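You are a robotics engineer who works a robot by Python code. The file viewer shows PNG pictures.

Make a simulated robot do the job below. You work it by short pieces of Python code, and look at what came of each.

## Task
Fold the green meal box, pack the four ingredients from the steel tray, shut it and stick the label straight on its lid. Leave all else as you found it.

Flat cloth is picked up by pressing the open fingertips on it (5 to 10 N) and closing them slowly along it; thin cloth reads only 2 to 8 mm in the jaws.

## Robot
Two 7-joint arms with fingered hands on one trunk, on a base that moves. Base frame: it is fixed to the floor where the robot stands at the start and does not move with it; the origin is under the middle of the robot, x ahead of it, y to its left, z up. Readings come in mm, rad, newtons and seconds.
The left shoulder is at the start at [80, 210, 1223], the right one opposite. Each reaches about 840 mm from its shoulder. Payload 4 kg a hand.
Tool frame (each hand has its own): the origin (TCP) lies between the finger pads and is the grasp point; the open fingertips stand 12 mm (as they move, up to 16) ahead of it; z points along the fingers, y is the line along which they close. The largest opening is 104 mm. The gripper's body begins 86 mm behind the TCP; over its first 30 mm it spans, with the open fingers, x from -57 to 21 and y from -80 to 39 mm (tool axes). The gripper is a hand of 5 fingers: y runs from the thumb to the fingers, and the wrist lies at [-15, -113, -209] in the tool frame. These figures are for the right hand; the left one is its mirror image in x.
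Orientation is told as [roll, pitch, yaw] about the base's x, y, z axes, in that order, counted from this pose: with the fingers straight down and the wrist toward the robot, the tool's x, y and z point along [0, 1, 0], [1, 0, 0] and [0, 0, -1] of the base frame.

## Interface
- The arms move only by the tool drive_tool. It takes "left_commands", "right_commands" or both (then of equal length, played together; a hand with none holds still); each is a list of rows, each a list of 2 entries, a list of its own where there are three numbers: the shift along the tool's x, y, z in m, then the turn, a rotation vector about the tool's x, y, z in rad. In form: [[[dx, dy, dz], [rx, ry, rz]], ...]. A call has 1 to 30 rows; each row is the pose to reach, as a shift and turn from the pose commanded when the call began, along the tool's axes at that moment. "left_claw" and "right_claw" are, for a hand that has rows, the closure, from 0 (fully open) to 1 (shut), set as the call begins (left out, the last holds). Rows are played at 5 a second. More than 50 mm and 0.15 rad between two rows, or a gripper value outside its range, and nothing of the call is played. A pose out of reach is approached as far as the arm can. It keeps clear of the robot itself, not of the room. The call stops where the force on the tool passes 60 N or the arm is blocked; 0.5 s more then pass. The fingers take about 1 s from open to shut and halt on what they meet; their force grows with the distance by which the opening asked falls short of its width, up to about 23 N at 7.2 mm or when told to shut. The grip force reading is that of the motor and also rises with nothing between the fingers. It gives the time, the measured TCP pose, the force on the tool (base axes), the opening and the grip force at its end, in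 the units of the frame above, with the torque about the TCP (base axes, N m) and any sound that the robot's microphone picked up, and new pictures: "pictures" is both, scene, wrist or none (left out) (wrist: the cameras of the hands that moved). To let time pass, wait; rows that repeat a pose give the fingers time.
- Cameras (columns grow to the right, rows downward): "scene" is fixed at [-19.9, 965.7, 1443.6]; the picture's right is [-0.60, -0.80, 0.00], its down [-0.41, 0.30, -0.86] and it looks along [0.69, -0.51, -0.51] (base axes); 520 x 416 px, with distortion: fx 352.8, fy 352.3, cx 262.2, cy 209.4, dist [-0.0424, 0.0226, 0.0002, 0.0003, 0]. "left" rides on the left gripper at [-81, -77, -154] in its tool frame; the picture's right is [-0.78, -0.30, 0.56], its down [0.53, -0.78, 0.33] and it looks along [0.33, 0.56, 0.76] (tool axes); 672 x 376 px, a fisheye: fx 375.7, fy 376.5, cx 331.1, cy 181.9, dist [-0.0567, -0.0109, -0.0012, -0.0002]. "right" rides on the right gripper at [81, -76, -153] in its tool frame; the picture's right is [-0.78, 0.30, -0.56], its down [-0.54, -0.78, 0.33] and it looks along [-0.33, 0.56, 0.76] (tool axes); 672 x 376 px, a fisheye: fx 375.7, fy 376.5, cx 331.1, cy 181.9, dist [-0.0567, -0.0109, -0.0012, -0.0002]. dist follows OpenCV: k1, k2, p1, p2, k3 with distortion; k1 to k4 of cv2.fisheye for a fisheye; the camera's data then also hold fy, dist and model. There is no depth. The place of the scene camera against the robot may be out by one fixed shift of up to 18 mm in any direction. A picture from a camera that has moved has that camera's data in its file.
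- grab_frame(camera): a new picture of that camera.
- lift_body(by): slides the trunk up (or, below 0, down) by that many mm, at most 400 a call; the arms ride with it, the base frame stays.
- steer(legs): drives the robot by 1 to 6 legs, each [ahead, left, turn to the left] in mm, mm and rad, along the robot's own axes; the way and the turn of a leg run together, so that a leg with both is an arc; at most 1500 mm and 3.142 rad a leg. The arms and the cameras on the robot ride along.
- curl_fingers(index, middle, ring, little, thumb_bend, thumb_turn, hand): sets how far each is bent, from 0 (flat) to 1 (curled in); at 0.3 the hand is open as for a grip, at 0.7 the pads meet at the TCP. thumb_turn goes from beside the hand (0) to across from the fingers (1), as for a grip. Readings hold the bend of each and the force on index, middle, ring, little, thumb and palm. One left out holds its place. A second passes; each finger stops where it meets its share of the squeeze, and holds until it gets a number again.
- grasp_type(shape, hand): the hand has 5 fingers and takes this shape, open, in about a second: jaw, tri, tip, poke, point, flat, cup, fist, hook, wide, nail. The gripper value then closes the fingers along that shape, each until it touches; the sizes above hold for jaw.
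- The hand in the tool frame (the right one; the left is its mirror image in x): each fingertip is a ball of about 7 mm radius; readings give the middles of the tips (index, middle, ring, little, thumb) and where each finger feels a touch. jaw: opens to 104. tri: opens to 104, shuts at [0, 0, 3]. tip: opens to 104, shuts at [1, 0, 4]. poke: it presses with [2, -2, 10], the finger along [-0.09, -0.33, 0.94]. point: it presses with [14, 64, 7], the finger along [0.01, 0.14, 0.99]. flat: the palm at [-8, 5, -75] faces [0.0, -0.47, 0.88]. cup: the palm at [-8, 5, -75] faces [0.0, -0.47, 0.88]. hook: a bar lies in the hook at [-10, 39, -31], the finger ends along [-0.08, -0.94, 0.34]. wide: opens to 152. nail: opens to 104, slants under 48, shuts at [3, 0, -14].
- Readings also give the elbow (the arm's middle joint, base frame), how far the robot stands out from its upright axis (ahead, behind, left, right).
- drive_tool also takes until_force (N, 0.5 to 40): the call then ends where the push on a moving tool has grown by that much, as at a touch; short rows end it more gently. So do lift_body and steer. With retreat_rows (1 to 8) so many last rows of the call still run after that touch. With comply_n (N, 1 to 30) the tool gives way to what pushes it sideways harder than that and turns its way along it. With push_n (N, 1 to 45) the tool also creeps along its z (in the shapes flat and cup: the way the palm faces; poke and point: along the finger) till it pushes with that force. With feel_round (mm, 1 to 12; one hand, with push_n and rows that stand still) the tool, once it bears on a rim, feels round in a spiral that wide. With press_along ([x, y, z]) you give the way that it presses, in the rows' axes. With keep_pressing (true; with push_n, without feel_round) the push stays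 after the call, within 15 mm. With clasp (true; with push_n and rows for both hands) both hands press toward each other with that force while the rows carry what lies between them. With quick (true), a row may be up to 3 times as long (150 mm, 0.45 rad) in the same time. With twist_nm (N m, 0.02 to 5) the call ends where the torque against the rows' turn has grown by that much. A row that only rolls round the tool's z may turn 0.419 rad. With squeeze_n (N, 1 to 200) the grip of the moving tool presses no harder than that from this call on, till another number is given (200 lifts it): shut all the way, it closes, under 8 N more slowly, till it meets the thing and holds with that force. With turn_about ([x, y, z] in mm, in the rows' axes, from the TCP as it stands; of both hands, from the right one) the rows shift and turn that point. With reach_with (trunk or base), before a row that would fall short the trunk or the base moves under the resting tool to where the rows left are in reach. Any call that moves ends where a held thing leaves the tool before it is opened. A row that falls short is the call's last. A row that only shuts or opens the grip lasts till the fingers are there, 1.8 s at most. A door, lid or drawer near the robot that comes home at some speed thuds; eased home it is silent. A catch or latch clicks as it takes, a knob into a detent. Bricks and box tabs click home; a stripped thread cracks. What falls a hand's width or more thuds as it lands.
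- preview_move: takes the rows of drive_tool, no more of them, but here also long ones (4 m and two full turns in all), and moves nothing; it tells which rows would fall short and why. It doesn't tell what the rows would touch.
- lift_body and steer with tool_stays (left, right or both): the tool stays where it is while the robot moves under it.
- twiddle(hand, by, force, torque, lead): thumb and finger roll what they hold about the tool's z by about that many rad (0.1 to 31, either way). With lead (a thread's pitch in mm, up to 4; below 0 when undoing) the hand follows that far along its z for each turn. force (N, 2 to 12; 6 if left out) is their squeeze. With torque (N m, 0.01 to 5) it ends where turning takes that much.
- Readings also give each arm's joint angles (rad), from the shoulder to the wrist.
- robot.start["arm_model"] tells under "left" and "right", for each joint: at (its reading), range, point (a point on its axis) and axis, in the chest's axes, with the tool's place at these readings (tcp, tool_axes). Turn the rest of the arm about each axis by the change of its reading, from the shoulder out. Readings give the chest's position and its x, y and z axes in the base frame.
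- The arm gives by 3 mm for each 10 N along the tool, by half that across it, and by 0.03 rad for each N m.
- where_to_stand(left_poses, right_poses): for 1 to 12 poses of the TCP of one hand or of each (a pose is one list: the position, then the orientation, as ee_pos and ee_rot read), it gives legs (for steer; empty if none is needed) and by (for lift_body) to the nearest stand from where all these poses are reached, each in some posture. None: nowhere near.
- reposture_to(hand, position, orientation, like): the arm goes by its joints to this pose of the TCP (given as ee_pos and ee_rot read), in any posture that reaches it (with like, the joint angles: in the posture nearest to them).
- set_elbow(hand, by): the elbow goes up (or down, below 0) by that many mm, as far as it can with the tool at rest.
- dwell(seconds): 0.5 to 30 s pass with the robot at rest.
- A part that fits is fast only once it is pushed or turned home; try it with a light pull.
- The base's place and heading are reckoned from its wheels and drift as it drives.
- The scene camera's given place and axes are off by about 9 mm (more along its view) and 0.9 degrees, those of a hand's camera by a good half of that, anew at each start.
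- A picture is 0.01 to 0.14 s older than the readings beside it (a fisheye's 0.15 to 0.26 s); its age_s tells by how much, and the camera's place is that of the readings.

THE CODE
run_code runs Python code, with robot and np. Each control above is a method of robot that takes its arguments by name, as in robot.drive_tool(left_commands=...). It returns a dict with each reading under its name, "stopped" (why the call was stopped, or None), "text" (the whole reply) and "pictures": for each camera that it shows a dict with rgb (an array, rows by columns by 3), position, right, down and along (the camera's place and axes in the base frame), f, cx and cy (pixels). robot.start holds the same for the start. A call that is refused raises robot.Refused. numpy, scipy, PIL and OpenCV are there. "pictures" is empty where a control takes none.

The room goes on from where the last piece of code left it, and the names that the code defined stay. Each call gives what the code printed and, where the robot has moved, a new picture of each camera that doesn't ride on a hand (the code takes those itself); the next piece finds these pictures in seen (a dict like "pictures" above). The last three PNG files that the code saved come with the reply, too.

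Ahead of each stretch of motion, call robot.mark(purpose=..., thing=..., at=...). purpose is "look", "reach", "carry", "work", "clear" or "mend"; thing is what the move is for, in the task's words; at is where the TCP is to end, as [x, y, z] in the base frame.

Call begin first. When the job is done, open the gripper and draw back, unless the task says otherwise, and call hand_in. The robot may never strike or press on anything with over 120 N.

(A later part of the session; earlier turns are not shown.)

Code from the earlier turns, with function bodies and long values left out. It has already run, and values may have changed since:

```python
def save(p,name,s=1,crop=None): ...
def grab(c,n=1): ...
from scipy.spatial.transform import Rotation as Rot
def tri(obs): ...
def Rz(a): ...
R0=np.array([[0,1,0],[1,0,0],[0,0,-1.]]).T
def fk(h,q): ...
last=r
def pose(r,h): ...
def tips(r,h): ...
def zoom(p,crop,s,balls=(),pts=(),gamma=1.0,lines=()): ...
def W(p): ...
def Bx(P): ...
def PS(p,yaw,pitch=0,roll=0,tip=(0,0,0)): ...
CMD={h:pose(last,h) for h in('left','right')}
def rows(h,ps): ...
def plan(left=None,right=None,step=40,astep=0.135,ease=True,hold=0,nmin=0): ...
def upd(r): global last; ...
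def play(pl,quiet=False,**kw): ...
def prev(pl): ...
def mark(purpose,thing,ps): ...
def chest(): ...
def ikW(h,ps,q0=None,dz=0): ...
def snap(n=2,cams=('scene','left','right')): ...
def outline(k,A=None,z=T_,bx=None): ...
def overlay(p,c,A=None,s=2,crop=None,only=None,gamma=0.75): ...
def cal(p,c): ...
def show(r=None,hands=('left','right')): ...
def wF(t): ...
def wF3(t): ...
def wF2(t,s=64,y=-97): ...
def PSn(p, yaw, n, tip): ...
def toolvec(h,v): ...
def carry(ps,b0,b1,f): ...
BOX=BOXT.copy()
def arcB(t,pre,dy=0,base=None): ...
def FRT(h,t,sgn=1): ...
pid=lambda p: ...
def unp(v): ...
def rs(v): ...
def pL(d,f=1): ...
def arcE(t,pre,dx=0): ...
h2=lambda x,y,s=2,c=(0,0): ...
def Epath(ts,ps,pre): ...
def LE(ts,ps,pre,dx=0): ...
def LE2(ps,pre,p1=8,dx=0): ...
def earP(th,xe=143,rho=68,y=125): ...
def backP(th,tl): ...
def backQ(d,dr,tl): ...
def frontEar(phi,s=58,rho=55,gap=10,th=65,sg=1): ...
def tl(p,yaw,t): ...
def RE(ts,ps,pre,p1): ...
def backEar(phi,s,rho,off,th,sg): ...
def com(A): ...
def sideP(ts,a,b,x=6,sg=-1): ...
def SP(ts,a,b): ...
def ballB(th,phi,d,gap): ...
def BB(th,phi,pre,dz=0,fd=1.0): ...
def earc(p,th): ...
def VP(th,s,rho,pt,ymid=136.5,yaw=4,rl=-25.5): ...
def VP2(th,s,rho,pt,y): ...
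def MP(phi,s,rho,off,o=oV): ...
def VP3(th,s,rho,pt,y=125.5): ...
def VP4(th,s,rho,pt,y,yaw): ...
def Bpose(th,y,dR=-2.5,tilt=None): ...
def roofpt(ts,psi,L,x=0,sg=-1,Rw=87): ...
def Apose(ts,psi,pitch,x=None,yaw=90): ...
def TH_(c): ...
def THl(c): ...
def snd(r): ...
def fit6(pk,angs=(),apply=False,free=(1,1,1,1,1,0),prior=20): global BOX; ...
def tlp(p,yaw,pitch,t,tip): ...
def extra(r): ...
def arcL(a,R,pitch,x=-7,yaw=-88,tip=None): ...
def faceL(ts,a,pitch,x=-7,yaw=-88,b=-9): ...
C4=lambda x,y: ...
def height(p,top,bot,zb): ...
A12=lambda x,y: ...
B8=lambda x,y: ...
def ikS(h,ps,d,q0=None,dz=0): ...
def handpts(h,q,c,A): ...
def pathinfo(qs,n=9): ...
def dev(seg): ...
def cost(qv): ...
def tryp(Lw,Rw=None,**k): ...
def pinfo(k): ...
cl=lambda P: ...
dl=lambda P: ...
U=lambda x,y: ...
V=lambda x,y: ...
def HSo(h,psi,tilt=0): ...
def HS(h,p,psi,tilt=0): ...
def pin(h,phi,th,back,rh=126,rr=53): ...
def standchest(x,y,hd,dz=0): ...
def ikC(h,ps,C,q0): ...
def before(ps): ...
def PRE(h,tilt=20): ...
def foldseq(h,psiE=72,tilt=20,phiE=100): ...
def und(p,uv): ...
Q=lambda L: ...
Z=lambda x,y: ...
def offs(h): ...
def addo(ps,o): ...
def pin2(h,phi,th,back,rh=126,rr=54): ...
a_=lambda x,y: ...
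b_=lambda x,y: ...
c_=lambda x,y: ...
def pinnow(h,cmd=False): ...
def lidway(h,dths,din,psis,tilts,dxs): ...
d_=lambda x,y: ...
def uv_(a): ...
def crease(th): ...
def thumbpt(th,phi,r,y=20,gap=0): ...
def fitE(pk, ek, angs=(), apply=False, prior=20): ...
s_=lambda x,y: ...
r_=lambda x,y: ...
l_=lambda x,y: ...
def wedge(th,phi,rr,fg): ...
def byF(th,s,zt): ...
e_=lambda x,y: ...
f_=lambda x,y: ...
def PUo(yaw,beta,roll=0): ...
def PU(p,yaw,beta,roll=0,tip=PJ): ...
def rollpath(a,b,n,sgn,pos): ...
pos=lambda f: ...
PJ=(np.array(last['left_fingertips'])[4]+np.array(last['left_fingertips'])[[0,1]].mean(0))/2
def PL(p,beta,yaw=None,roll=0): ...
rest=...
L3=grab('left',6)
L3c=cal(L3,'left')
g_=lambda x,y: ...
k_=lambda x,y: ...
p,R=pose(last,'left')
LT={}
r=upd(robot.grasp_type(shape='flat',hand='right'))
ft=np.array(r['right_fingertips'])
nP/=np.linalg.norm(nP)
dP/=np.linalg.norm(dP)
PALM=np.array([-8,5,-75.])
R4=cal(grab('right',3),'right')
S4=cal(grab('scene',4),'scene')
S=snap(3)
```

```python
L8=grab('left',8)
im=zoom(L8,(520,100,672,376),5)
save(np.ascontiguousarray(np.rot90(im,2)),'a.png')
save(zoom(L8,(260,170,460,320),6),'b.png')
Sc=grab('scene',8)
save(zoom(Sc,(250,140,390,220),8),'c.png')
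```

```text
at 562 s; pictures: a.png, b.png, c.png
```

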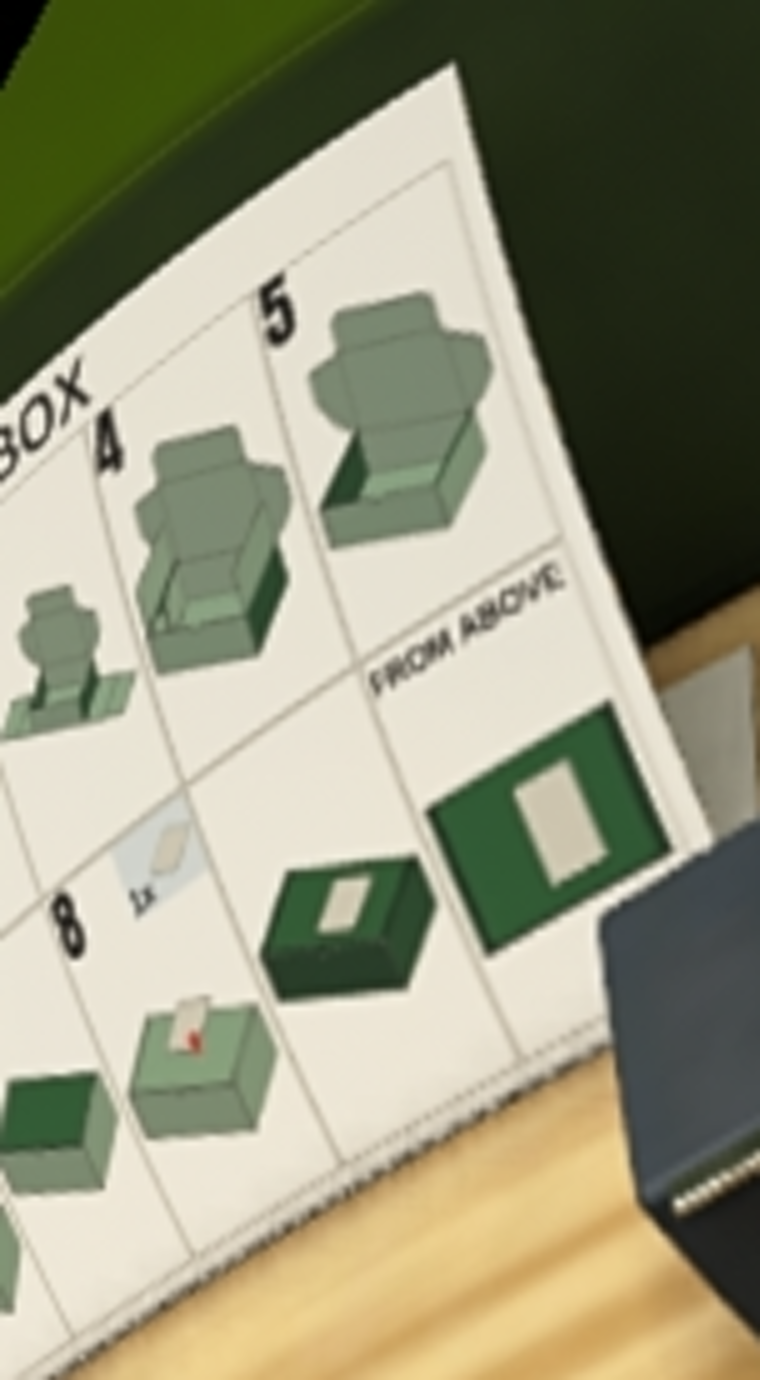

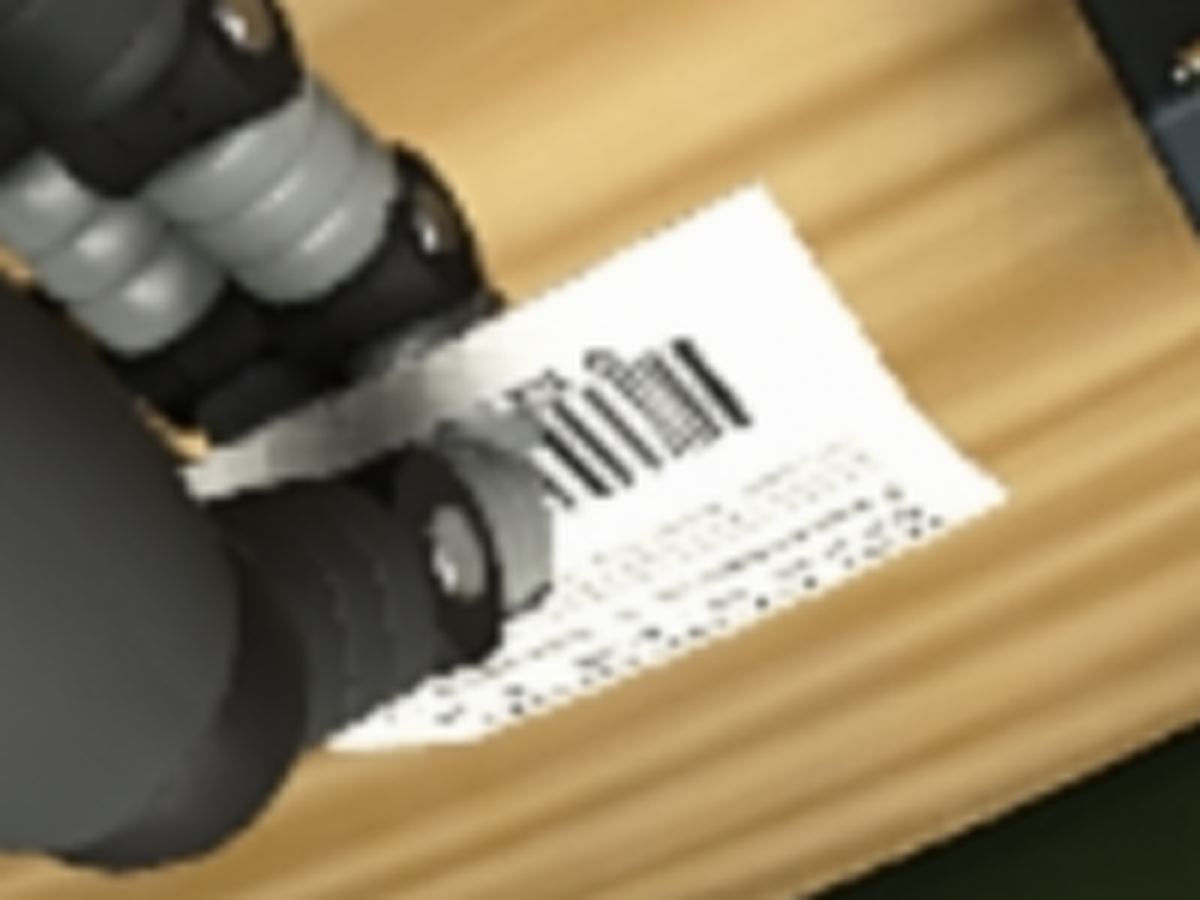

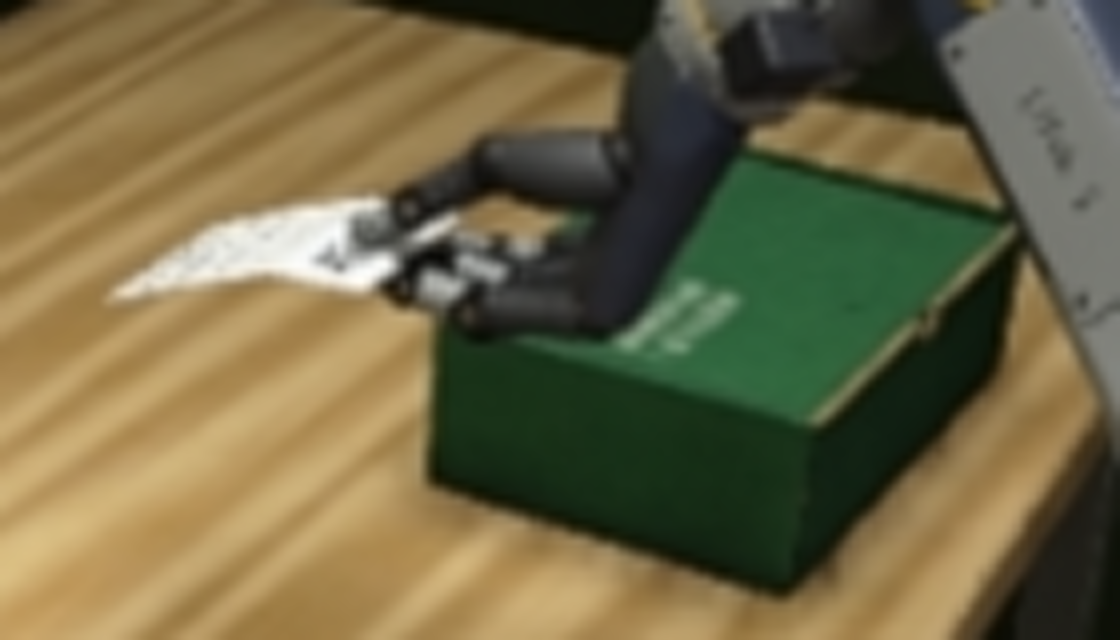

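```python
FT=np.array(last['right_fingertips']); print(FT)
MT=FT[1]
for yaw,pitch in ((90,-20),(80,-20),(70,-20),(100,-20),(90,-10),(90,-28)):
    ps=PS((37,-19,92),yaw,pitch,0,MT)
    q,ep,er,pts=ikW('right',ps)
    print(yaw,pitch,'q',np.round(q,2),round(ep,1),round(er,3),'pts',pts.round(0).tolist()[2:])
    print('    tips',Bx(FT@ps[1].T+ps[0]).round(0).tolist(),'cam',Bx(ps[0]+ps[1]@np.array([81,-76,-153])).round(0), 'rot',np.degrees(np.linalg.norm(Rot.from_matrix(CMD['right'][1].T@ps[1]).as_rotvec())).round(0))
print([j['range'] for j in robot.start['arm_model']['right']['joints']] if 'joints' in robot.start['arm_model']['right'] else robot.start['arm_model']['right'])
```

```text
[[ 11.3  91.8 -19.4]
 [-11.3  99.7 -12.8]
 [-32.8  90.2 -16.6]
 [-52.6  68.  -29.5]
 [ 45.2  54.6 -45.5]]
90 -20 q [-1.85 -0.7   1.6   1.34 -1.55  1.26  1.92] 174.7 0.506 pts [[-436.0, -240.0, 352.0], [-429.0, -375.0, 190.0], [-332.0, -360.0, 190.0], [-131.0, -355.0, 159.0], [-117.0, -304.0, 114.0]]
    tips [[14.0, -29.0, 96.0], [37.0, -19.0, 92.0], [58.0, -29.0, 92.0], [78.0, -54.0, 97.0], [-20.0, -73.0, 107.0]] cam [ -55. -232.  164.] rot 133.0
80 -20 q [-1.85 -0.61  1.68  1.34 -1.69  1.27  2.06] 164.7 0.508 pts [[-437.0, -234.0, 347.0], [-433.0, -353.0, 173.0], [-336.0, -344.0, 178.0], [-133.0, -349.0, 152.0], [-117.0, -299.0, 106.0]]
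    tips [[13.0, -25.0, 96.0], [37.0, -19.0, 92.0], [56.0, -33.0, 92.0], [72.0, -61.0, 97.0], [-28.0, -62.0, 107.0]] cam [ -91. -213.  164.] rot 126.0
70 -20 q [-1.85 -0.45  1.76  1.45 -1.85  1.26  2.08] 123.3 0.337 pts [[-439.0, -222.0, 340.0], [-441.0, -312.0, 149.0], [-345.0, -305.0, 164.0], [-141.0, -311.0, 159.0], [-119.0, -261.0, 114.0]]
    tips [[12.0, -20.0, 96.0], [37.0, -19.0, 92.0], [54.0, -36.0, 92.0], [64.0, -66.0, 97.0], [-34.0, -50.0, 107.0]] cam [-123. -188.  164.] rot 119.0
100 -20 q [-1.85 -0.87  1.4   1.24 -1.32  1.24  1.96] 233.8 0.772 pts [[-433.0, -251.0, 363.0], [-421.0, -414.0, 229.0], [-328.0, -394.0, 209.0], [-135.0, -387.0, 141.0], [-129.0, -335.0, 95.0]]
    tips [[16.0, -32.0, 96.0], [37.0, -19.0, 92.0], [60.0, -25.0, 92.0], [84.0, -47.0, 97.0], [-9.0, -82.0, 107.0]] cam [ -17. -245.  164.] rot 141.0
90 -10 q [-1.85 -0.75  1.56  1.54 -1.61  1.2   1.87] 146.7 0.298 pts [[-435.0, -244.0, 355.0], [-426.0, -389.0, 202.0], [-334.0, -358.0, 214.0], [-133.0, -323.0, 208.0], [-118.0, -274.0, 161.0]]
    tips [[14.0, -28.0, 97.0], [37.0, -19.0, 92.0], [58.0, -29.0, 94.0], [78.0, -53.0, 103.0], [-20.0, -69.0, 116.0]] cam [ -55. -216.  200.] rot 139.0
90 -28 q [-1.85 -0.77  1.43  1.2  -1.28  1.16  1.84] 195.7 0.618 pts [[-435.0, -245.0, 356.0], [-425.0, -394.0, 207.0], [-331.0, -377.0, 186.0], [-140.0, -373.0, 114.0], [-127.0, -318.0, 73.0]]
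    tips [[14.0, -29.0, 94.0], [37.0, -19.0, 92.0], [59.0, -29.0, 91.0], [78.0, -55.0, 92.0], [-19.0, -74.0, 100.0]] cam [ -55. -240.  133.] rot 129.0
{'at': [-0.1021, 0.47997, -0.1295, 2.167, -0.09093, -2.0101, 0.17052], 'range': [[-1.8675, 1.8675], [-1.15192, 2.16421], [-2.56563, 2.56563], [0.03491, 2.56563], [-2.86234, 2.86234], [-2.00713, 2.00713], [-3.00197, 3.00197]], 'point': [[77.1, -210.2, 70.2], [77.2, -210.2, 0.2], [118.7, -205.9, -79.5], [198.4, -200.4, -274.7], [224.6, -188.8, -181.0], [317.1, -157.4, -1.9], [359.4, -157.5, -57.6]], 'axis': [[0.0023, 0.0002, -1.0], [0.1019, -0.9948, 0.0001], [0.4613, 0.0472, -0.886], [0.2148, -0.9748, 0.06], [0.4533, 0.1539, 0.878], [0.1353, -0.9854, 0.1029], [0.6046, -0.0001, -0.7966]], 'slides': [False, False, False, False, False, False, False], 'tcp': [431.3, -142.5, -210.7], 'tool_axes': [[-0.0001, 1.0, -0.0003], [1.0, 0.0001, 0.0034], [0.0034, -0.0003, -1.0]]}
at 562 s; pictures: none, as the robot has not moved
```

```python
seeds=[[-0.1,0.48,-0.13,2.1,-0.09,-2.0,0.17],[-0.6,0,0.6,1.8,0,-1.0,0.5],[-0.8,-0.5,0.8,1.8,1.5,-0.5,0.0],[-0.8,-0.5,0.8,1.8,-1.5,1.0,2.0]]
for yaw,pitch in ((90,-20),(80,-20),(70,-20),(90,-10),(90,0),(60,-20),(0,-24),(30,-24)):
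    ps=PS((37,-19,92),yaw,pitch,0,MT)
    for sd in seeds:
        q,ep,er,pts=ikW('right',ps,sd)
        if ep<3: print(yaw,pitch,'q',np.round(q,2),round(ep,1),round(er,3),'pts',pts.round(0).tolist()[3:])
```

```text
90 -20 q [ 0.34  0.83 -0.57  0.75  1.4  -1.57 -1.66] 0.0 0.0 pts [[-260.0, -280.0, 206.0], [-163.0, -276.0, 218.0], [41.0, -286.0, 204.0], [41.0, -228.0, 166.0]]
90 -20 q [ 0.34  0.83 -0.57  0.75  1.4  -1.57 -1.66] 0.0 0.0 pts [[-260.0, -280.0, 206.0], [-163.0, -276.0, 218.0], [41.0, -286.0, 204.0], [41.0, -228.0, 166.0]]
80 -20 q [ 0.49  0.68 -0.68  1.04  1.39 -1.44 -1.46] 0.0 0.0 pts [[-305.0, -289.0, 178.0], [-210.0, -282.0, 199.0], [-6.0, -283.0, 204.0], [4.0, -225.0, 166.0]]
80 -20 q [ 0.49  0.68 -0.68  1.04  1.39 -1.44 -1.46] 0.0 0.0 pts [[-305.0, -289.0, 178.0], [-210.0, -282.0, 199.0], [-6.0, -283.0, 204.0], [4.0, -225.0, 166.0]]
70 -20 q [ 0.6   0.53 -0.72  1.27  1.28 -1.33 -1.28] 0.0 0.0 pts [[-347.0, -280.0, 154.0], [-254.0, -273.0, 183.0], [-51.0, -272.0, 204.0], [-31.0, -216.0, 166.0]]
70 -20 q [ 0.6   0.53 -0.72  1.27  1.28 -1.33 -1.28] 0.0 0.0 pts [[-347.0, -280.0, 154.0], [-254.0, -273.0, 183.0], [-51.0, -272.0, 204.0], [-31.0, -216.0, 166.0]]
90 -10 q [ 0.41  0.88 -0.77  0.9   1.39 -1.53 -1.48] 0.0 0.0 pts [[-256.0, -300.0, 220.0], [-162.0, -281.0, 240.0], [41.0, -263.0, 248.0], [41.0, -212.0, 201.0]]
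90 -10 q [ 0.41  0.88 -0.77  0.9   1.38 -1.53 -1.48] 0.0 0.0 pts [[-256.0, -300.0, 220.0], [-162.0, -281.0, 240.0], [41.0, -263.0, 248.0], [41.0, -212.0, 201.0]]
90 0 q [ 0.42  0.97 -0.92  1.    1.35 -1.52 -1.32] 0.0 0.0 pts [[-245.0, -313.0, 240.0], [-157.0, -279.0, 266.0], [41.0, -232.0, 288.0], [41.0, -190.0, 233.0]]
90 0 q [ 0.42  0.96 -0.92  1.    1.35 -1.52 -1.32] 0.0 0.0 pts [[-245.0, -313.0, 240.0], [-157.0, -279.0, 266.0], [41.0, -232.0, 288.0], [41.0, -190.0, 233.0]]
60 -20 q [ 0.61  0.35 -0.66  1.46  1.1  -1.26 -1.14] 0.0 0.0 pts [[-386.0, -249.0, 134.0], [-295.0, -247.0, 169.0], [-94.0, -252.0, 204.0], [-64.0, -202.0, 166.0]]
60 -20 q [ 0.5   0.33 -0.51  1.46  1.06 -1.3  -1.16] 0.0 0.0 pts [[-385.0, -236.0, 131.0], [-294.0, -239.0, 168.0], [-94.0, -252.0, 204.0], [-64.0, -202.0, 166.0]]
60 -20 q [ 0.92  0.53 -1.19  1.46 -1.83  1.06  2.09] 0.0 0.0 pts [[-384.0, -315.0, 158.0], [-293.0, -289.0, 185.0], [-93.0, -253.0, 204.0], [-64.0, -202.0, 166.0]]
0 -24 q [-0.33 -0.04 -0.39  1.75 -0.75 -0.9   0.86] 0.0 0.0 pts [[-474.0, -198.0, 122.0], [-400.0, -143.0, 155.0], [-238.0, -23.0, 185.0], [-176.0, -23.0, 151.0]]
0 -24 q [-0.43 -0.04 -0.3   1.75 -0.75 -0.9   0.86] 0.0 0.0 pts [[-473.0, -199.0, 122.0], [-399.0, -144.0, 155.0], [-238.0, -23.0, 185.0], [-176.0, -23.0, 151.0]]
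0 -24 q [-0.43 -0.04 -0.3   1.75 -0.75 -0.9   0.86] 0.0 0.0 pts [[-473.0, -199.0, 122.0], [-399.0, -144.0, 155.0], [-238.0, -23.0, 185.0], [-176.0, -23.0, 151.0]]
30 -24 q [-0.08 -0.09 -0.09  1.79  0.55 -0.77 -0.65] 0.0 0.0 pts [[-492.0, -185.0, 124.0], [-400.0, -177.0, 157.0], [-199.0, -159.0, 185.0], [-146.0, -129.0, 151.0]]
30 -24 q [-0.46 -0.09  0.26  1.79  0.55 -0.75 -0.61] 0.0 0.0 pts [[-491.0, -195.0, 124.0], [-400.0, -184.0, 157.0], [-199.0, -159.0, 185.0], [-146.0, -129.0, 151.0]]
30 -24 q [-0.46 -0.09  0.26  1.79  0.55 -0.75 -0.61] 0.0 0.0 pts [[-491.0, -195.0, 124.0], [-400.0, -184.0, 157.0], [-199.0, -159.0, 185.0], [-146.0, -129.0, 151.0]]
30 -24 q [ 0.81 -0.15 -0.89  1.79 -2.58  0.83  2.36] 0.0 0.0 pts [[-494.0, -149.0, 126.0], [-401.0, -154.0, 158.0], [-199.0, -160.0, 185.0], [-146.0, -129.0, 151.0]]
at 562 s; pictures: none, as the robot has not moved
```

```python
def simR(h,poses,q=None,every=1,T=None):
    q=np.array(last[h+'_joint angles']) if q is None else q
    T=np.array(last[h+'_fingertips']) if T is None else T
    for i,ps in enumerate(poses):
        q,ep,er,pts=ikW(h,ps,q)
        if i%every==0 or i==len(poses)-1:
            t=Bx(T@ps[1].T+ps[0]); cam=Bx(ps[0]+ps[1]@np.array([81 if h=='right' else -81,-76,-153]))
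            print(i,np.round(q,2),round(ep,1),'mid',t[1].round(0),'th',t[4].round(0),'lit',t[3].round(0),'cam',cam.round(0),'wr',pts[5].round(0))
    return q
RA=PS((20,-270,165),5,-20,0,MT)
RB=PS((37,-115,128),88,-20,0,MT)
H1=PL((-38,-16,175),17,9.9)
plR=plan(right=[RA,RB],step=45,astep=0.14)
print(len(plR['right']))
simR('right',plR['right'],every=2)
prev(plR)
```

```text
22
0 [-0.86 -0.85  0.73  2.04  0.99 -0.03  0.89] 0.0 mid [ -44. -304.  143.] th [ -88. -282.  205.] lit [ -86. -304.  108.] cam [-247. -256.  267.] wr [-330. -292.  192.]
2 [ 0.05 -0.35  0.5   2.04  1.19 -0.86  0.02] 0.0 mid [ -33. -313.  156.] th [ -78. -279.  212.] lit [ -75. -325.  123.] cam [-238. -253.  273.] wr [-317. -315.  212.]
4 [ 0.   -0.25  0.58  2.05  1.05 -1.01 -0.12] 0.0 mid [ -20. -312.  165.] th [ -67. -269.  213.] lit [ -61. -336.  139.] cam [-227. -244.  272.] wr [-301. -326.  233.]
6 [-0.05 -0.15  0.62  2.06  0.89 -1.11 -0.27] 0.0 mid [  -6. -303.  170.] th [ -56. -255.  208.] lit [ -45. -337.  153.] cam [-217. -230.  266.] wr [-283. -326.  252.]
8 [-0.09 -0.08  0.61  2.07  0.72 -1.17 -0.42] 0.0 mid [   8. -289.  170.] th [ -46. -237.  197.] lit [ -28. -329.  163.] cam [-208. -214.  254.] wr [-264. -316.  267.]
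10 [-0.14 -0.02  0.56  2.07  0.55 -1.2  -0.57] 0.0 mid [  20. -269.  165.] th [ -38. -218.  180.] lit [ -11. -314.  170.] cam [-200. -197.  237.] wr [-246. -298.  277.]
12 [ 0.49  0.12  0.04  1.9   0.78 -1.39 -0.86] 0.0 mid [  29. -242.  159.] th [ -41. -209.  174.] lit [  11. -294.  163.] cam [-203. -233.  230.] wr [-219. -342.  270.]
14 [ 0.83  0.29 -0.36  1.69  1.   -1.48 -1.02] 0.0 mid [  35. -212.  152.] th [ -41. -199.  167.] lit [  32. -266.  157.] cam [-190. -266.  224.] wr [-176. -375.  264.]
16 [ 0.95  0.52 -0.66  1.45  1.25 -1.49 -1.16] 0.0 mid [  38. -181.  145.] th [ -39. -189.  160.] lit [  49. -234.  150.] cam [-165. -294.  217.] wr [-121. -395.  257.]
18 [ 0.83  0.72 -0.74  1.17  1.44 -1.54 -1.37] 0.0 mid [  39. -150.  138.] th [ -34. -179.  153.] lit [  64. -198.  142.] cam [-126. -314.  209.] wr [ -57. -400.  249.]
20 [ 0.61  0.9  -0.7   0.82  1.52 -1.66 -1.62] 0.0 mid [  37. -122.  130.] th [ -24. -169.  145.] lit [  75. -161.  135.] cam [ -76. -324.  202.] wr [  13. -388.  242.]
21 [ 0.53  0.94 -0.64  0.71  1.49 -1.71 -1.69] 0.0 mid [  37. -115.  128.] th [ -21. -167.  143.] lit [  77. -152.  133.] cam [ -63. -325.  200.] wr [  31. -382.  240.]
22 rows: right hand would fall short: row 18, 19, 20, 21, 22 (row 18: joint 1 at its end (1 is at the shoulder); short by 9.0 mm and 0.087 rad; another posture of the arm reaches the last pose; with reach_with the robot looks for a place from which the rows are in reach)
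at 562 s; pictures: scene
```

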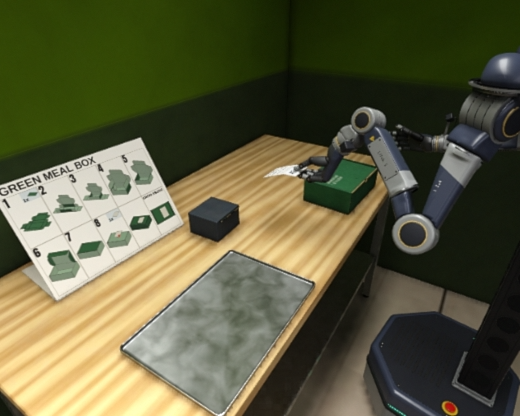

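```python
def fkW(h,q):
    c,A=chest(); p,R,pts,axs=fk(h,np.array(q,float)); return (A@p+c,A@R)
q0=np.array(last['right_joint angles'])
RB=PS((37,-105,128),85,-20,0,MT)
q1,ep,er,pts=ikW('right',RB,[0.3,0.8,-0.5,0.8,1.4,-1.6,-1.6]); print(q1.round(2),ep)
JP=[fkW('right',q0+(q1-q0)*t) for t in np.linspace(0,1,13)]
for ps in JP:
    t=Bx(FT@ps[1].T+ps[0]); cam=Bx(ps[0]+ps[1]@np.array([81,-76,-153])); e=Rot.from_matrix(Rz(-BOX[3])@ps[1]@R0.T).as_euler('ZYX',degrees=True)
    print('tcp',Bx(ps[0]).round(0),e.round(0),'mid',t[1].round(0),'th',t[4].round(0),'lit',t[3].round(0),'cam',cam.round(0))
plR=plan(right=JP[1:-1]+[RB],step=45,astep=0.14)
r=prev(plR)
```

```text
[ 0.57  0.88 -0.66  0.83  1.49 -1.66 -1.61] 0.03944962345638004
tcp [-109. -218.  147.] [-45.  -0.  75.] mid [ -49. -299.  140.] th [ -94. -279.  203.] lit [ -91. -296.  104.] cam [-253. -253.  264.]
tcp [ -98. -230.   86.] [-53.   1.  68.] mid [ -50. -319.   79.] th [ -84. -290.  144.] lit [ -94. -312.   47.] cam [-231. -239.  220.]
tcp [ -90. -219.   26.] [-55.   3.  59.] mid [ -47. -311.   17.] th [ -70. -276.   85.] lit [ -95. -303.   -8.] cam [-202. -216.  178.]
tcp [ -81. -188.  -24.] [-53.   7.  51.] mid [ -34. -277.  -36.] th [ -49. -241.   33.] lit [ -86. -274.  -54.] cam [-169. -184.  144.]
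tcp [ -69. -144.  -56.] [-45.  10.  44.] mid [ -12. -226.  -72.] th [ -23. -190.   -2.] lit [ -65. -231.  -83.] cam [-136. -147.  121.]
tcp [ -55. -100.  -69.] [-33.  12.  41.] mid [  18. -167.  -88.] th [   4. -132.  -18.] lit [ -33. -184.  -95.] cam [-108. -111.  112.]
tcp [-39. -64. -65.] [-18.  12.  39.] mid [  49. -109.  -83.] th [ 26. -78. -14.] lit [   4. -140.  -89.] cam [-87. -83. 117.]
tcp [-24. -43. -50.] [-1.  8. 38.] mid [ 75. -61. -61.] th [ 39. -36.   5.] lit [  41. -104.  -68.] cam [-75. -72. 130.]
tcp [-10. -41. -28.] [16.  2. 35.] mid [ 90. -29. -28.] th [ 41. -15.  33.] lit [ 71. -80. -37.] cam [-71. -81. 147.]
tcp [  1. -58.  -4.] [33. -5. 30.] mid [ 93. -17.  10.] th [ 33. -17.  62.] lit [ 91. -71.   1.] cam [ -70. -112.  162.]
tcp [ 11. -91.  22.] [ 51. -11.  22.] mid [ 83. -26.  49.] th [ 18. -43.  91.] lit [ 98. -78.  43.] cam [ -72. -164.  176.]
tcp [  17. -137.   50.] [ 68. -17.  12.] mid [ 64. -56.  89.] th [ -2. -90. 118.] lit [  93. -103.   87.] cam [ -72. -231.  188.]
tcp [  18. -193.   82.] [ 85. -20.  -0.] mid [  37. -105.  128.] th [ -24. -153.  143.] lit [  75. -144.  133.] cam [ -74. -309.  200.]
24 rows: every row is in reach
at 562 s; pictures: scene
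```

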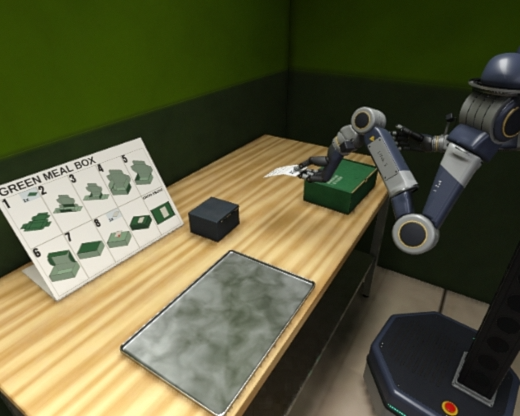

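```python
def pv(pl):
    r=robot.preview_move(**{h+'_commands':rows(h,p) for h,p in pl.items()}); return r['text'].split('\nleft fing')[0].split('\nright fing')[0]
cands={}
for nm,ws in {
 'a':[PS((-85,-215,150),-48,3,52),PS((-45,-215,140),-10,0,25),PS((-5,-210,120),45,-12,8)],
 'b':[PS((-90,-215,150),-40,5,50),PS((-45,-215,135),5,0,22)],
 'c':[PS((-85,-210,150),-30,5,45)],
 'd':[PS((-70,-210,145),-15,5,35)],
 'e':[PS((-70,-200,145),-10,10,40)],
 'f':[PS((-60,-200,140),0,5,25)],
 'g':[]}.items():
    pl_=plan(right=ws+[RB],step=45,astep=0.14); cands[nm]=pl_
    print(nm,len(pl_['right']),pv(pl_)[:160])
```

```text
a 22 every row is in reach
b 22 every row is in reach
c 20 right hand would fall short: row 14, 15, 16, 17, 18, 19, 20 (row 14: joint 1 at its end (1 is at the shoulder); short by 5.0 mm and 0.07 rad; another posture of
d 21 right hand would fall short: row 14, 15, 16, 17, 18, 19, 20, 21 (row 14: joint 1 at its end (1 is at the shoulder); short by 6.0 mm and 0.07 rad; another postur
e 21 right hand would fall short: row 13, 14, 15, 16, 17, 18, 19, 20, 21 (row 13: joint 1 at its end (1 is at the shoulder); short by 5.0 mm and 0.087 rad; another p
f 21 right hand would fall short: row 12, 13, 14, 15, 16, 17, 18, 19, 20, 21 (row 12: joint 1 at its end (1 is at the shoulder); short by 4.0 mm and 0.07 rad; anothe
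g 18 right hand would fall short: row 12, 13, 14, 15, 16, 17, 18 (row 12: joint 1 at its end (1 is at the shoulder); short by 7.0 mm and 0.122 rad; another posture o
at 562 s; pictures: scene
```

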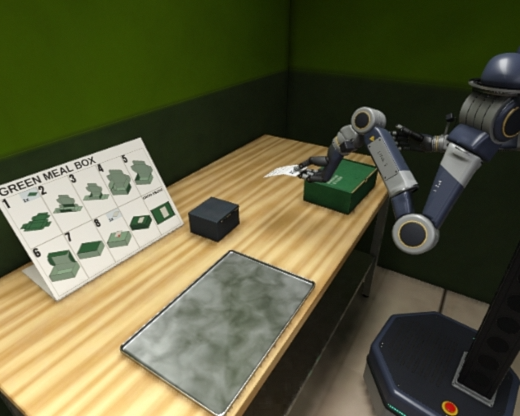

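```python
H1=PL((-38,-16.5,148),22,9.9)
WR=[PS((-85,-215,150),-48,3,52),PS((-45,-215,140),-10,0,25),PS((-5,-210,120),45,-12,8),RB]
pl_=plan(left=[PL((-20,140,190),17,10.5),H1],right=WR,step=45,astep=0.14)
print(len(pl_['left']),pv(pl_))
simR('left',pl_['left'],every=5)
simR('right',pl_['right'],every=3,q=q0+np.array([0,0,0,0,0,-0.2,0]))
for b in (22,26,30): print(b,pv(plan(left=[PL((-20,140,190),17,10.5),H1,PL((-38,-16.5,112),b,9.9),PL((-110,-16.5,125),b,9.9)]))[:200])
```

```text
22 every row is in reach
0 [ 1.15  1.5  -1.78  2.08  0.73 -1.26 -1.74] 0.0 mid [ 25. 282. 197.] th [ 21. 292. 208.] lit [ 12. 245. 188.] cam [-125.  343.  314.] wr [-150.  240.  364.]
5 [ 0.88  1.48 -1.78  2.13  0.73 -1.45 -1.52] 0.0 mid [  0. 208. 193.] th [ -3. 218. 204.] lit [-13. 171. 184.] cam [-146.  271.  313.] wr [-171.  169.  364.]
10 [ 0.57  1.48 -1.78  2.06  0.78 -1.58 -1.32] 0.0 mid [-18. 132. 184.] th [-20. 142. 195.] lit [-31.  95. 176.] cam [-160.  198.  308.] wr [-185.   96.  360.]
15 [ 0.28  1.45 -1.76  1.9   0.84 -1.64 -1.22] 0.0 mid [-29.  56. 169.] th [-31.  67. 180.] lit [-44.  19. 161.] cam [-166.  124.  298.] wr [-189.   22.  352.]
20 [ 0.03  1.39 -1.72  1.67  0.86 -1.64 -1.2 ] 0.0 mid [-36. -18. 145.] th [-37.  -8. 156.] lit [-51. -55. 138.] cam [-167.   51.  279.] wr [-189.  -50.  334.]
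21 [ 0.01  1.37 -1.71  1.64  0.86 -1.64 -1.21] 0.0 mid [-36. -26. 142.] th [-38. -15. 153.] lit [-51. -62. 136.] cam [-167.   44.  277.] wr [-188.  -57.  332.]
0 [-0.09 -0.5   0.44  2.09  1.16 -0.58  0.37] 0.0 mid [ -44. -300.  141.] th [ -84. -278.  205.] lit [ -87. -298.  107.] cam [-239. -248.  275.] wr [-326. -280.  203.]
3 [-0.03 -0.2   0.32  2.21  0.43 -1.07  0.74] 0.0 mid [ -22. -297.  146.] th [ -44. -259.  212.] lit [ -73. -302.  127.] cam [-176. -211.  313.] wr [-277. -259.  278.]
6 [ 0.22  0.09  0.14  2.07  0.49 -1.42  0.32] 0.0 mid [  23. -273.  151.] th [  -8. -229.  210.] lit [ -24. -298.  139.] cam [-142. -203.  315.] wr [-223. -287.  304.]
9 [ 0.77  0.34 -0.53  1.89  0.63 -1.51  0.12] 0.0 mid [  56. -240.  149.] th [  14. -197.  200.] lit [  21. -281.  146.] cam [-121. -196.  309.] wr [-169. -302.  320.]
12 [ 0.89  0.48 -0.7   1.71  0.92 -1.43 -0.27] 0.0 mid [  74. -199.  155.] th [  12. -172.  196.] lit [  56. -251.  153.] cam [-128. -214.  290.] wr [-134. -330.  308.]
15 [ 0.9   0.65 -0.82  1.5   1.19 -1.41 -0.68] 0.0 mid [  73. -158.  153.] th [   1. -155.  185.] lit [  77. -213.  156.] cam [-125. -240.  268.] wr [ -91. -348.  299.]
18 [ 0.78  0.78 -0.81  1.19  1.45 -1.49 -1.18] 0.0 mid [  58. -126.  144.] th [ -14. -151.  167.] lit [  81. -175.  148.] cam [-105. -281.  235.] wr [ -36. -369.  271.]
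21 [ 0.59  0.89 -0.7   0.83  1.52 -1.65 -1.61] 0.0 mid [  37. -105.  128.] th [ -24. -153.  143.] lit [  75. -144.  133.] cam [ -74. -309.  200.] wr [  17. -372.  240.]
22 every row is in reach
26 every row is in reach
30 every row is in reach
at 562 s; pictures: scene
```

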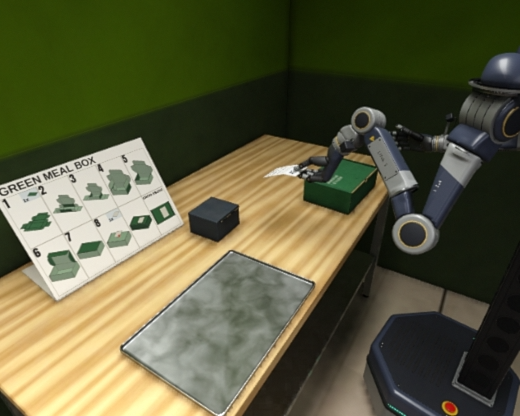

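```python
mark('carry','label',H1)
r=play(pl_)
S=snap(3)
save(overlay(S['scene'],'scene',s=6,crop=(280,90,420,220),only=['lid']),'a.png')
TG=dl(cl(W([[58.5,20.5,85.5],[58.5,-58.5,85.5],[-58.5,-58.5,84.5],[-58.5,20.5,84.5]])))
save(zoom(cal(S['left'],'left'),(0,0,672,376),2,lines=[TG,outline('lid')]),'b.png'); save(zoom(cal(S['right'],'right'),(0,0,672,376),2,lines=[TG,outline('lid')]),'c.png')
```

```text
t 569.6 stopped None []
  left tcp [-42.6 -14.6 147.9] ypr [-170.1   68.3    0.4] err [-1.1  1.8 -0.9] F [-0.2 -0.9  0.9] open 0.0 ff [5.6, 3.0, 0.0, 0.0, 9.1, 0.0]
     tips [[-41.4, -8.7, 142.5], [-37.4, -23.8, 141.4], [-39.1, -44.1, 139.3], [-52.5, -60.4, 135.0], [-38.8, -13.1, 152.4]] q [-0.127, 0.738, -1.033, 1.676, 0.094, -1.95, -1.778] elbow [-217.  211.  189.]
   touches left [(0, [-40.0, -8.0, 146.7], 'off', [1.4, 0.7, 4.1]), (1, [-37.2, -24.9, 146.8], 'off', [0.2, -1.1, 5.5]), (4, [-39.4, -13.8, 147.5], 'off', [-0.5, -0.7, -4.9])]
  right tcp [  17.2 -190.7   81.3] ypr [ 85.2 -19.5  -0.2] err [-0.7  2.3 -0.6] F [-0.1 -0.1 -0.6] open 96.4 ff [0.0, 0.1, 0.0, 0.0, 0.0, 0.0]
     tips [[13.1, -107.6, 136.8], [35.3, -98.6, 134.7], [56.7, -109.5, 137.1], [76.5, -137.2, 140.1], [-19.1, -148.5, 143.9]] q [0.138, 0.806, 0.368, 0.878, 0.707, -1.955, -1.747] elbow [-245. -221.  202.]
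at 570 s; pictures: scene, a.png, b.png, c.png
```

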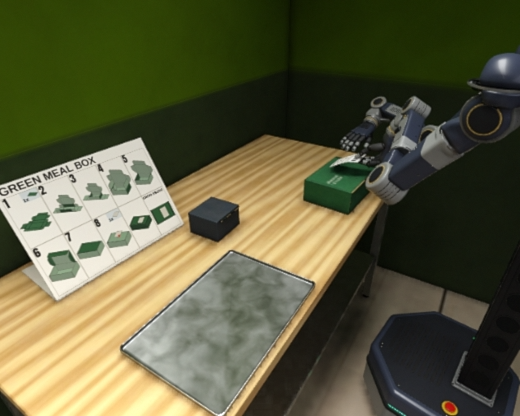

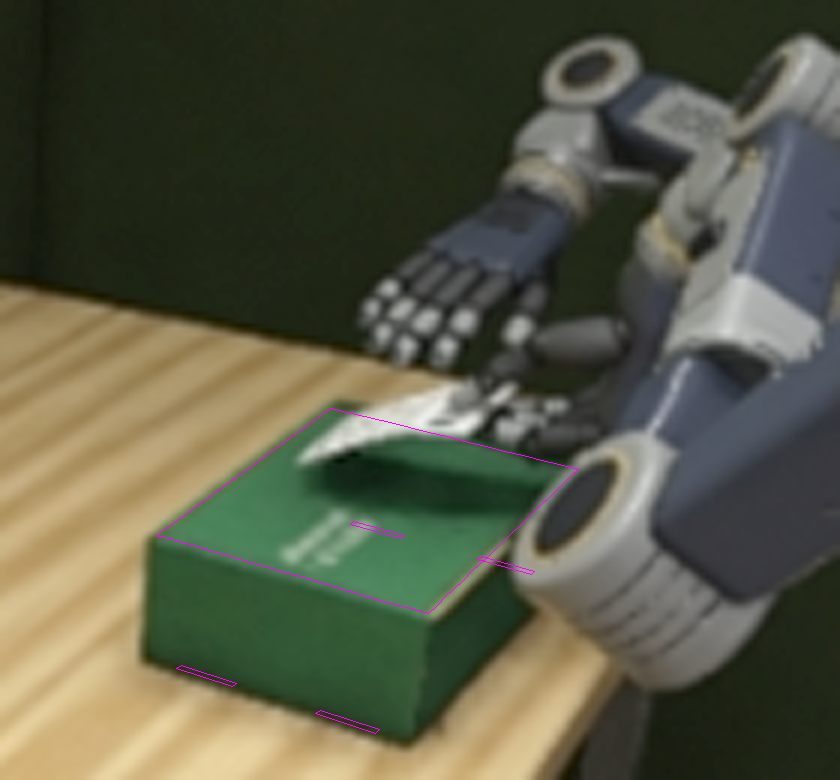

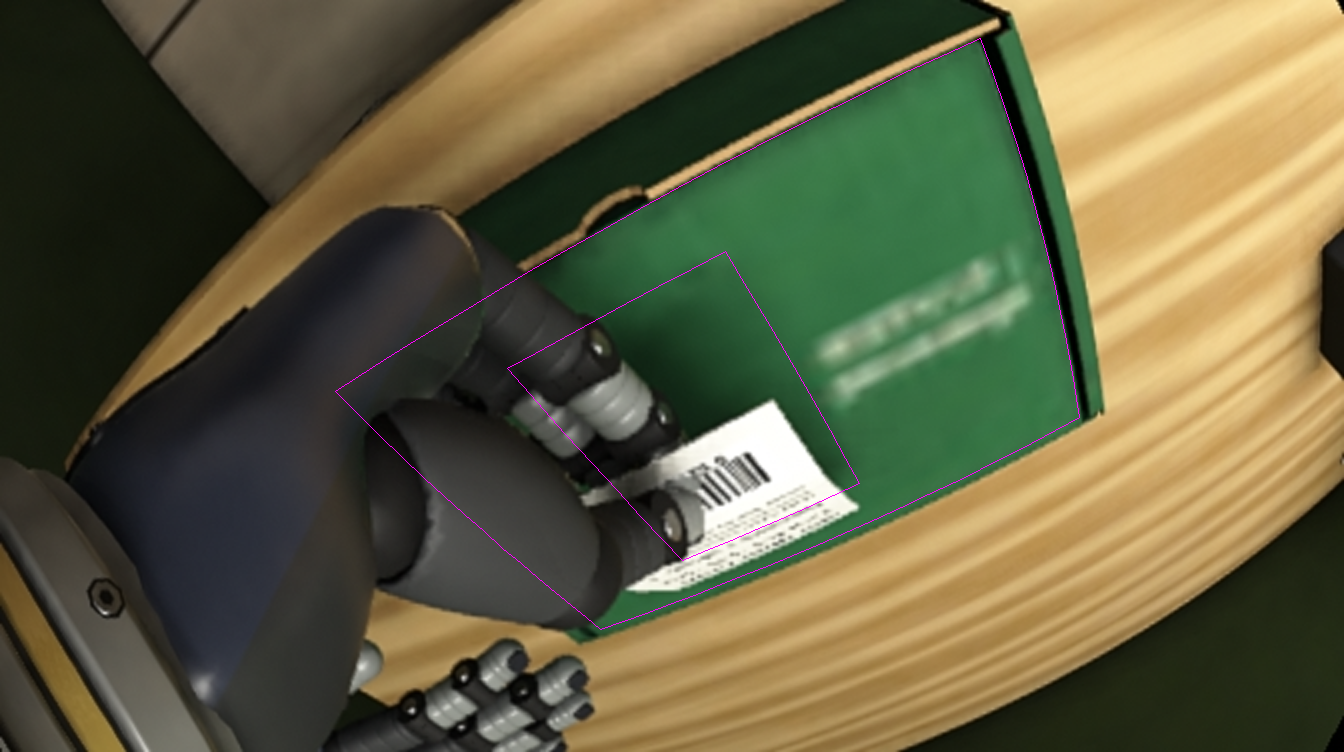

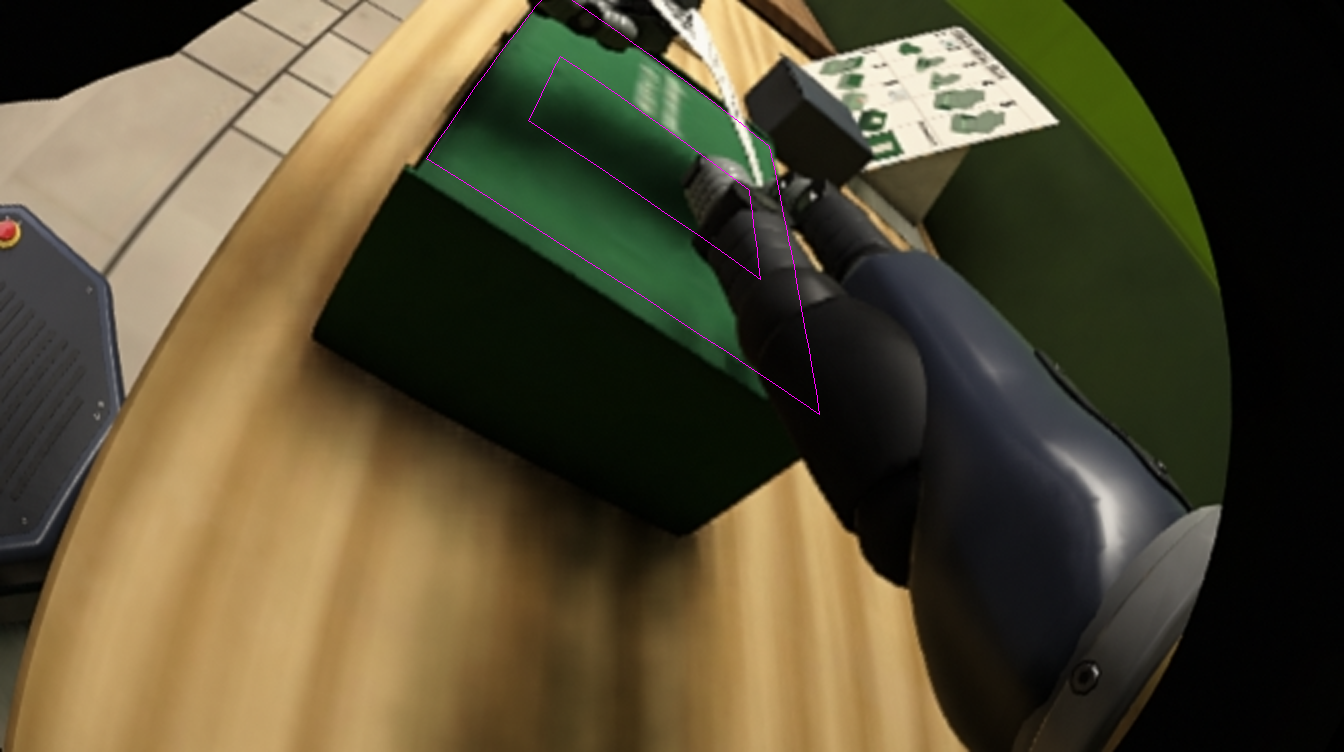

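```python
S=snap(8)
save(zoom(S['left'],(280,190,440,305),8),'a.png')
save(zoom(S['scene'],(320,140,380,180),18),'b.png')
save(zoom(S['right'],(270,0,430,115),8),'c.png')
```

```text
at 570 s; pictures: a.png, b.png, c.png
```

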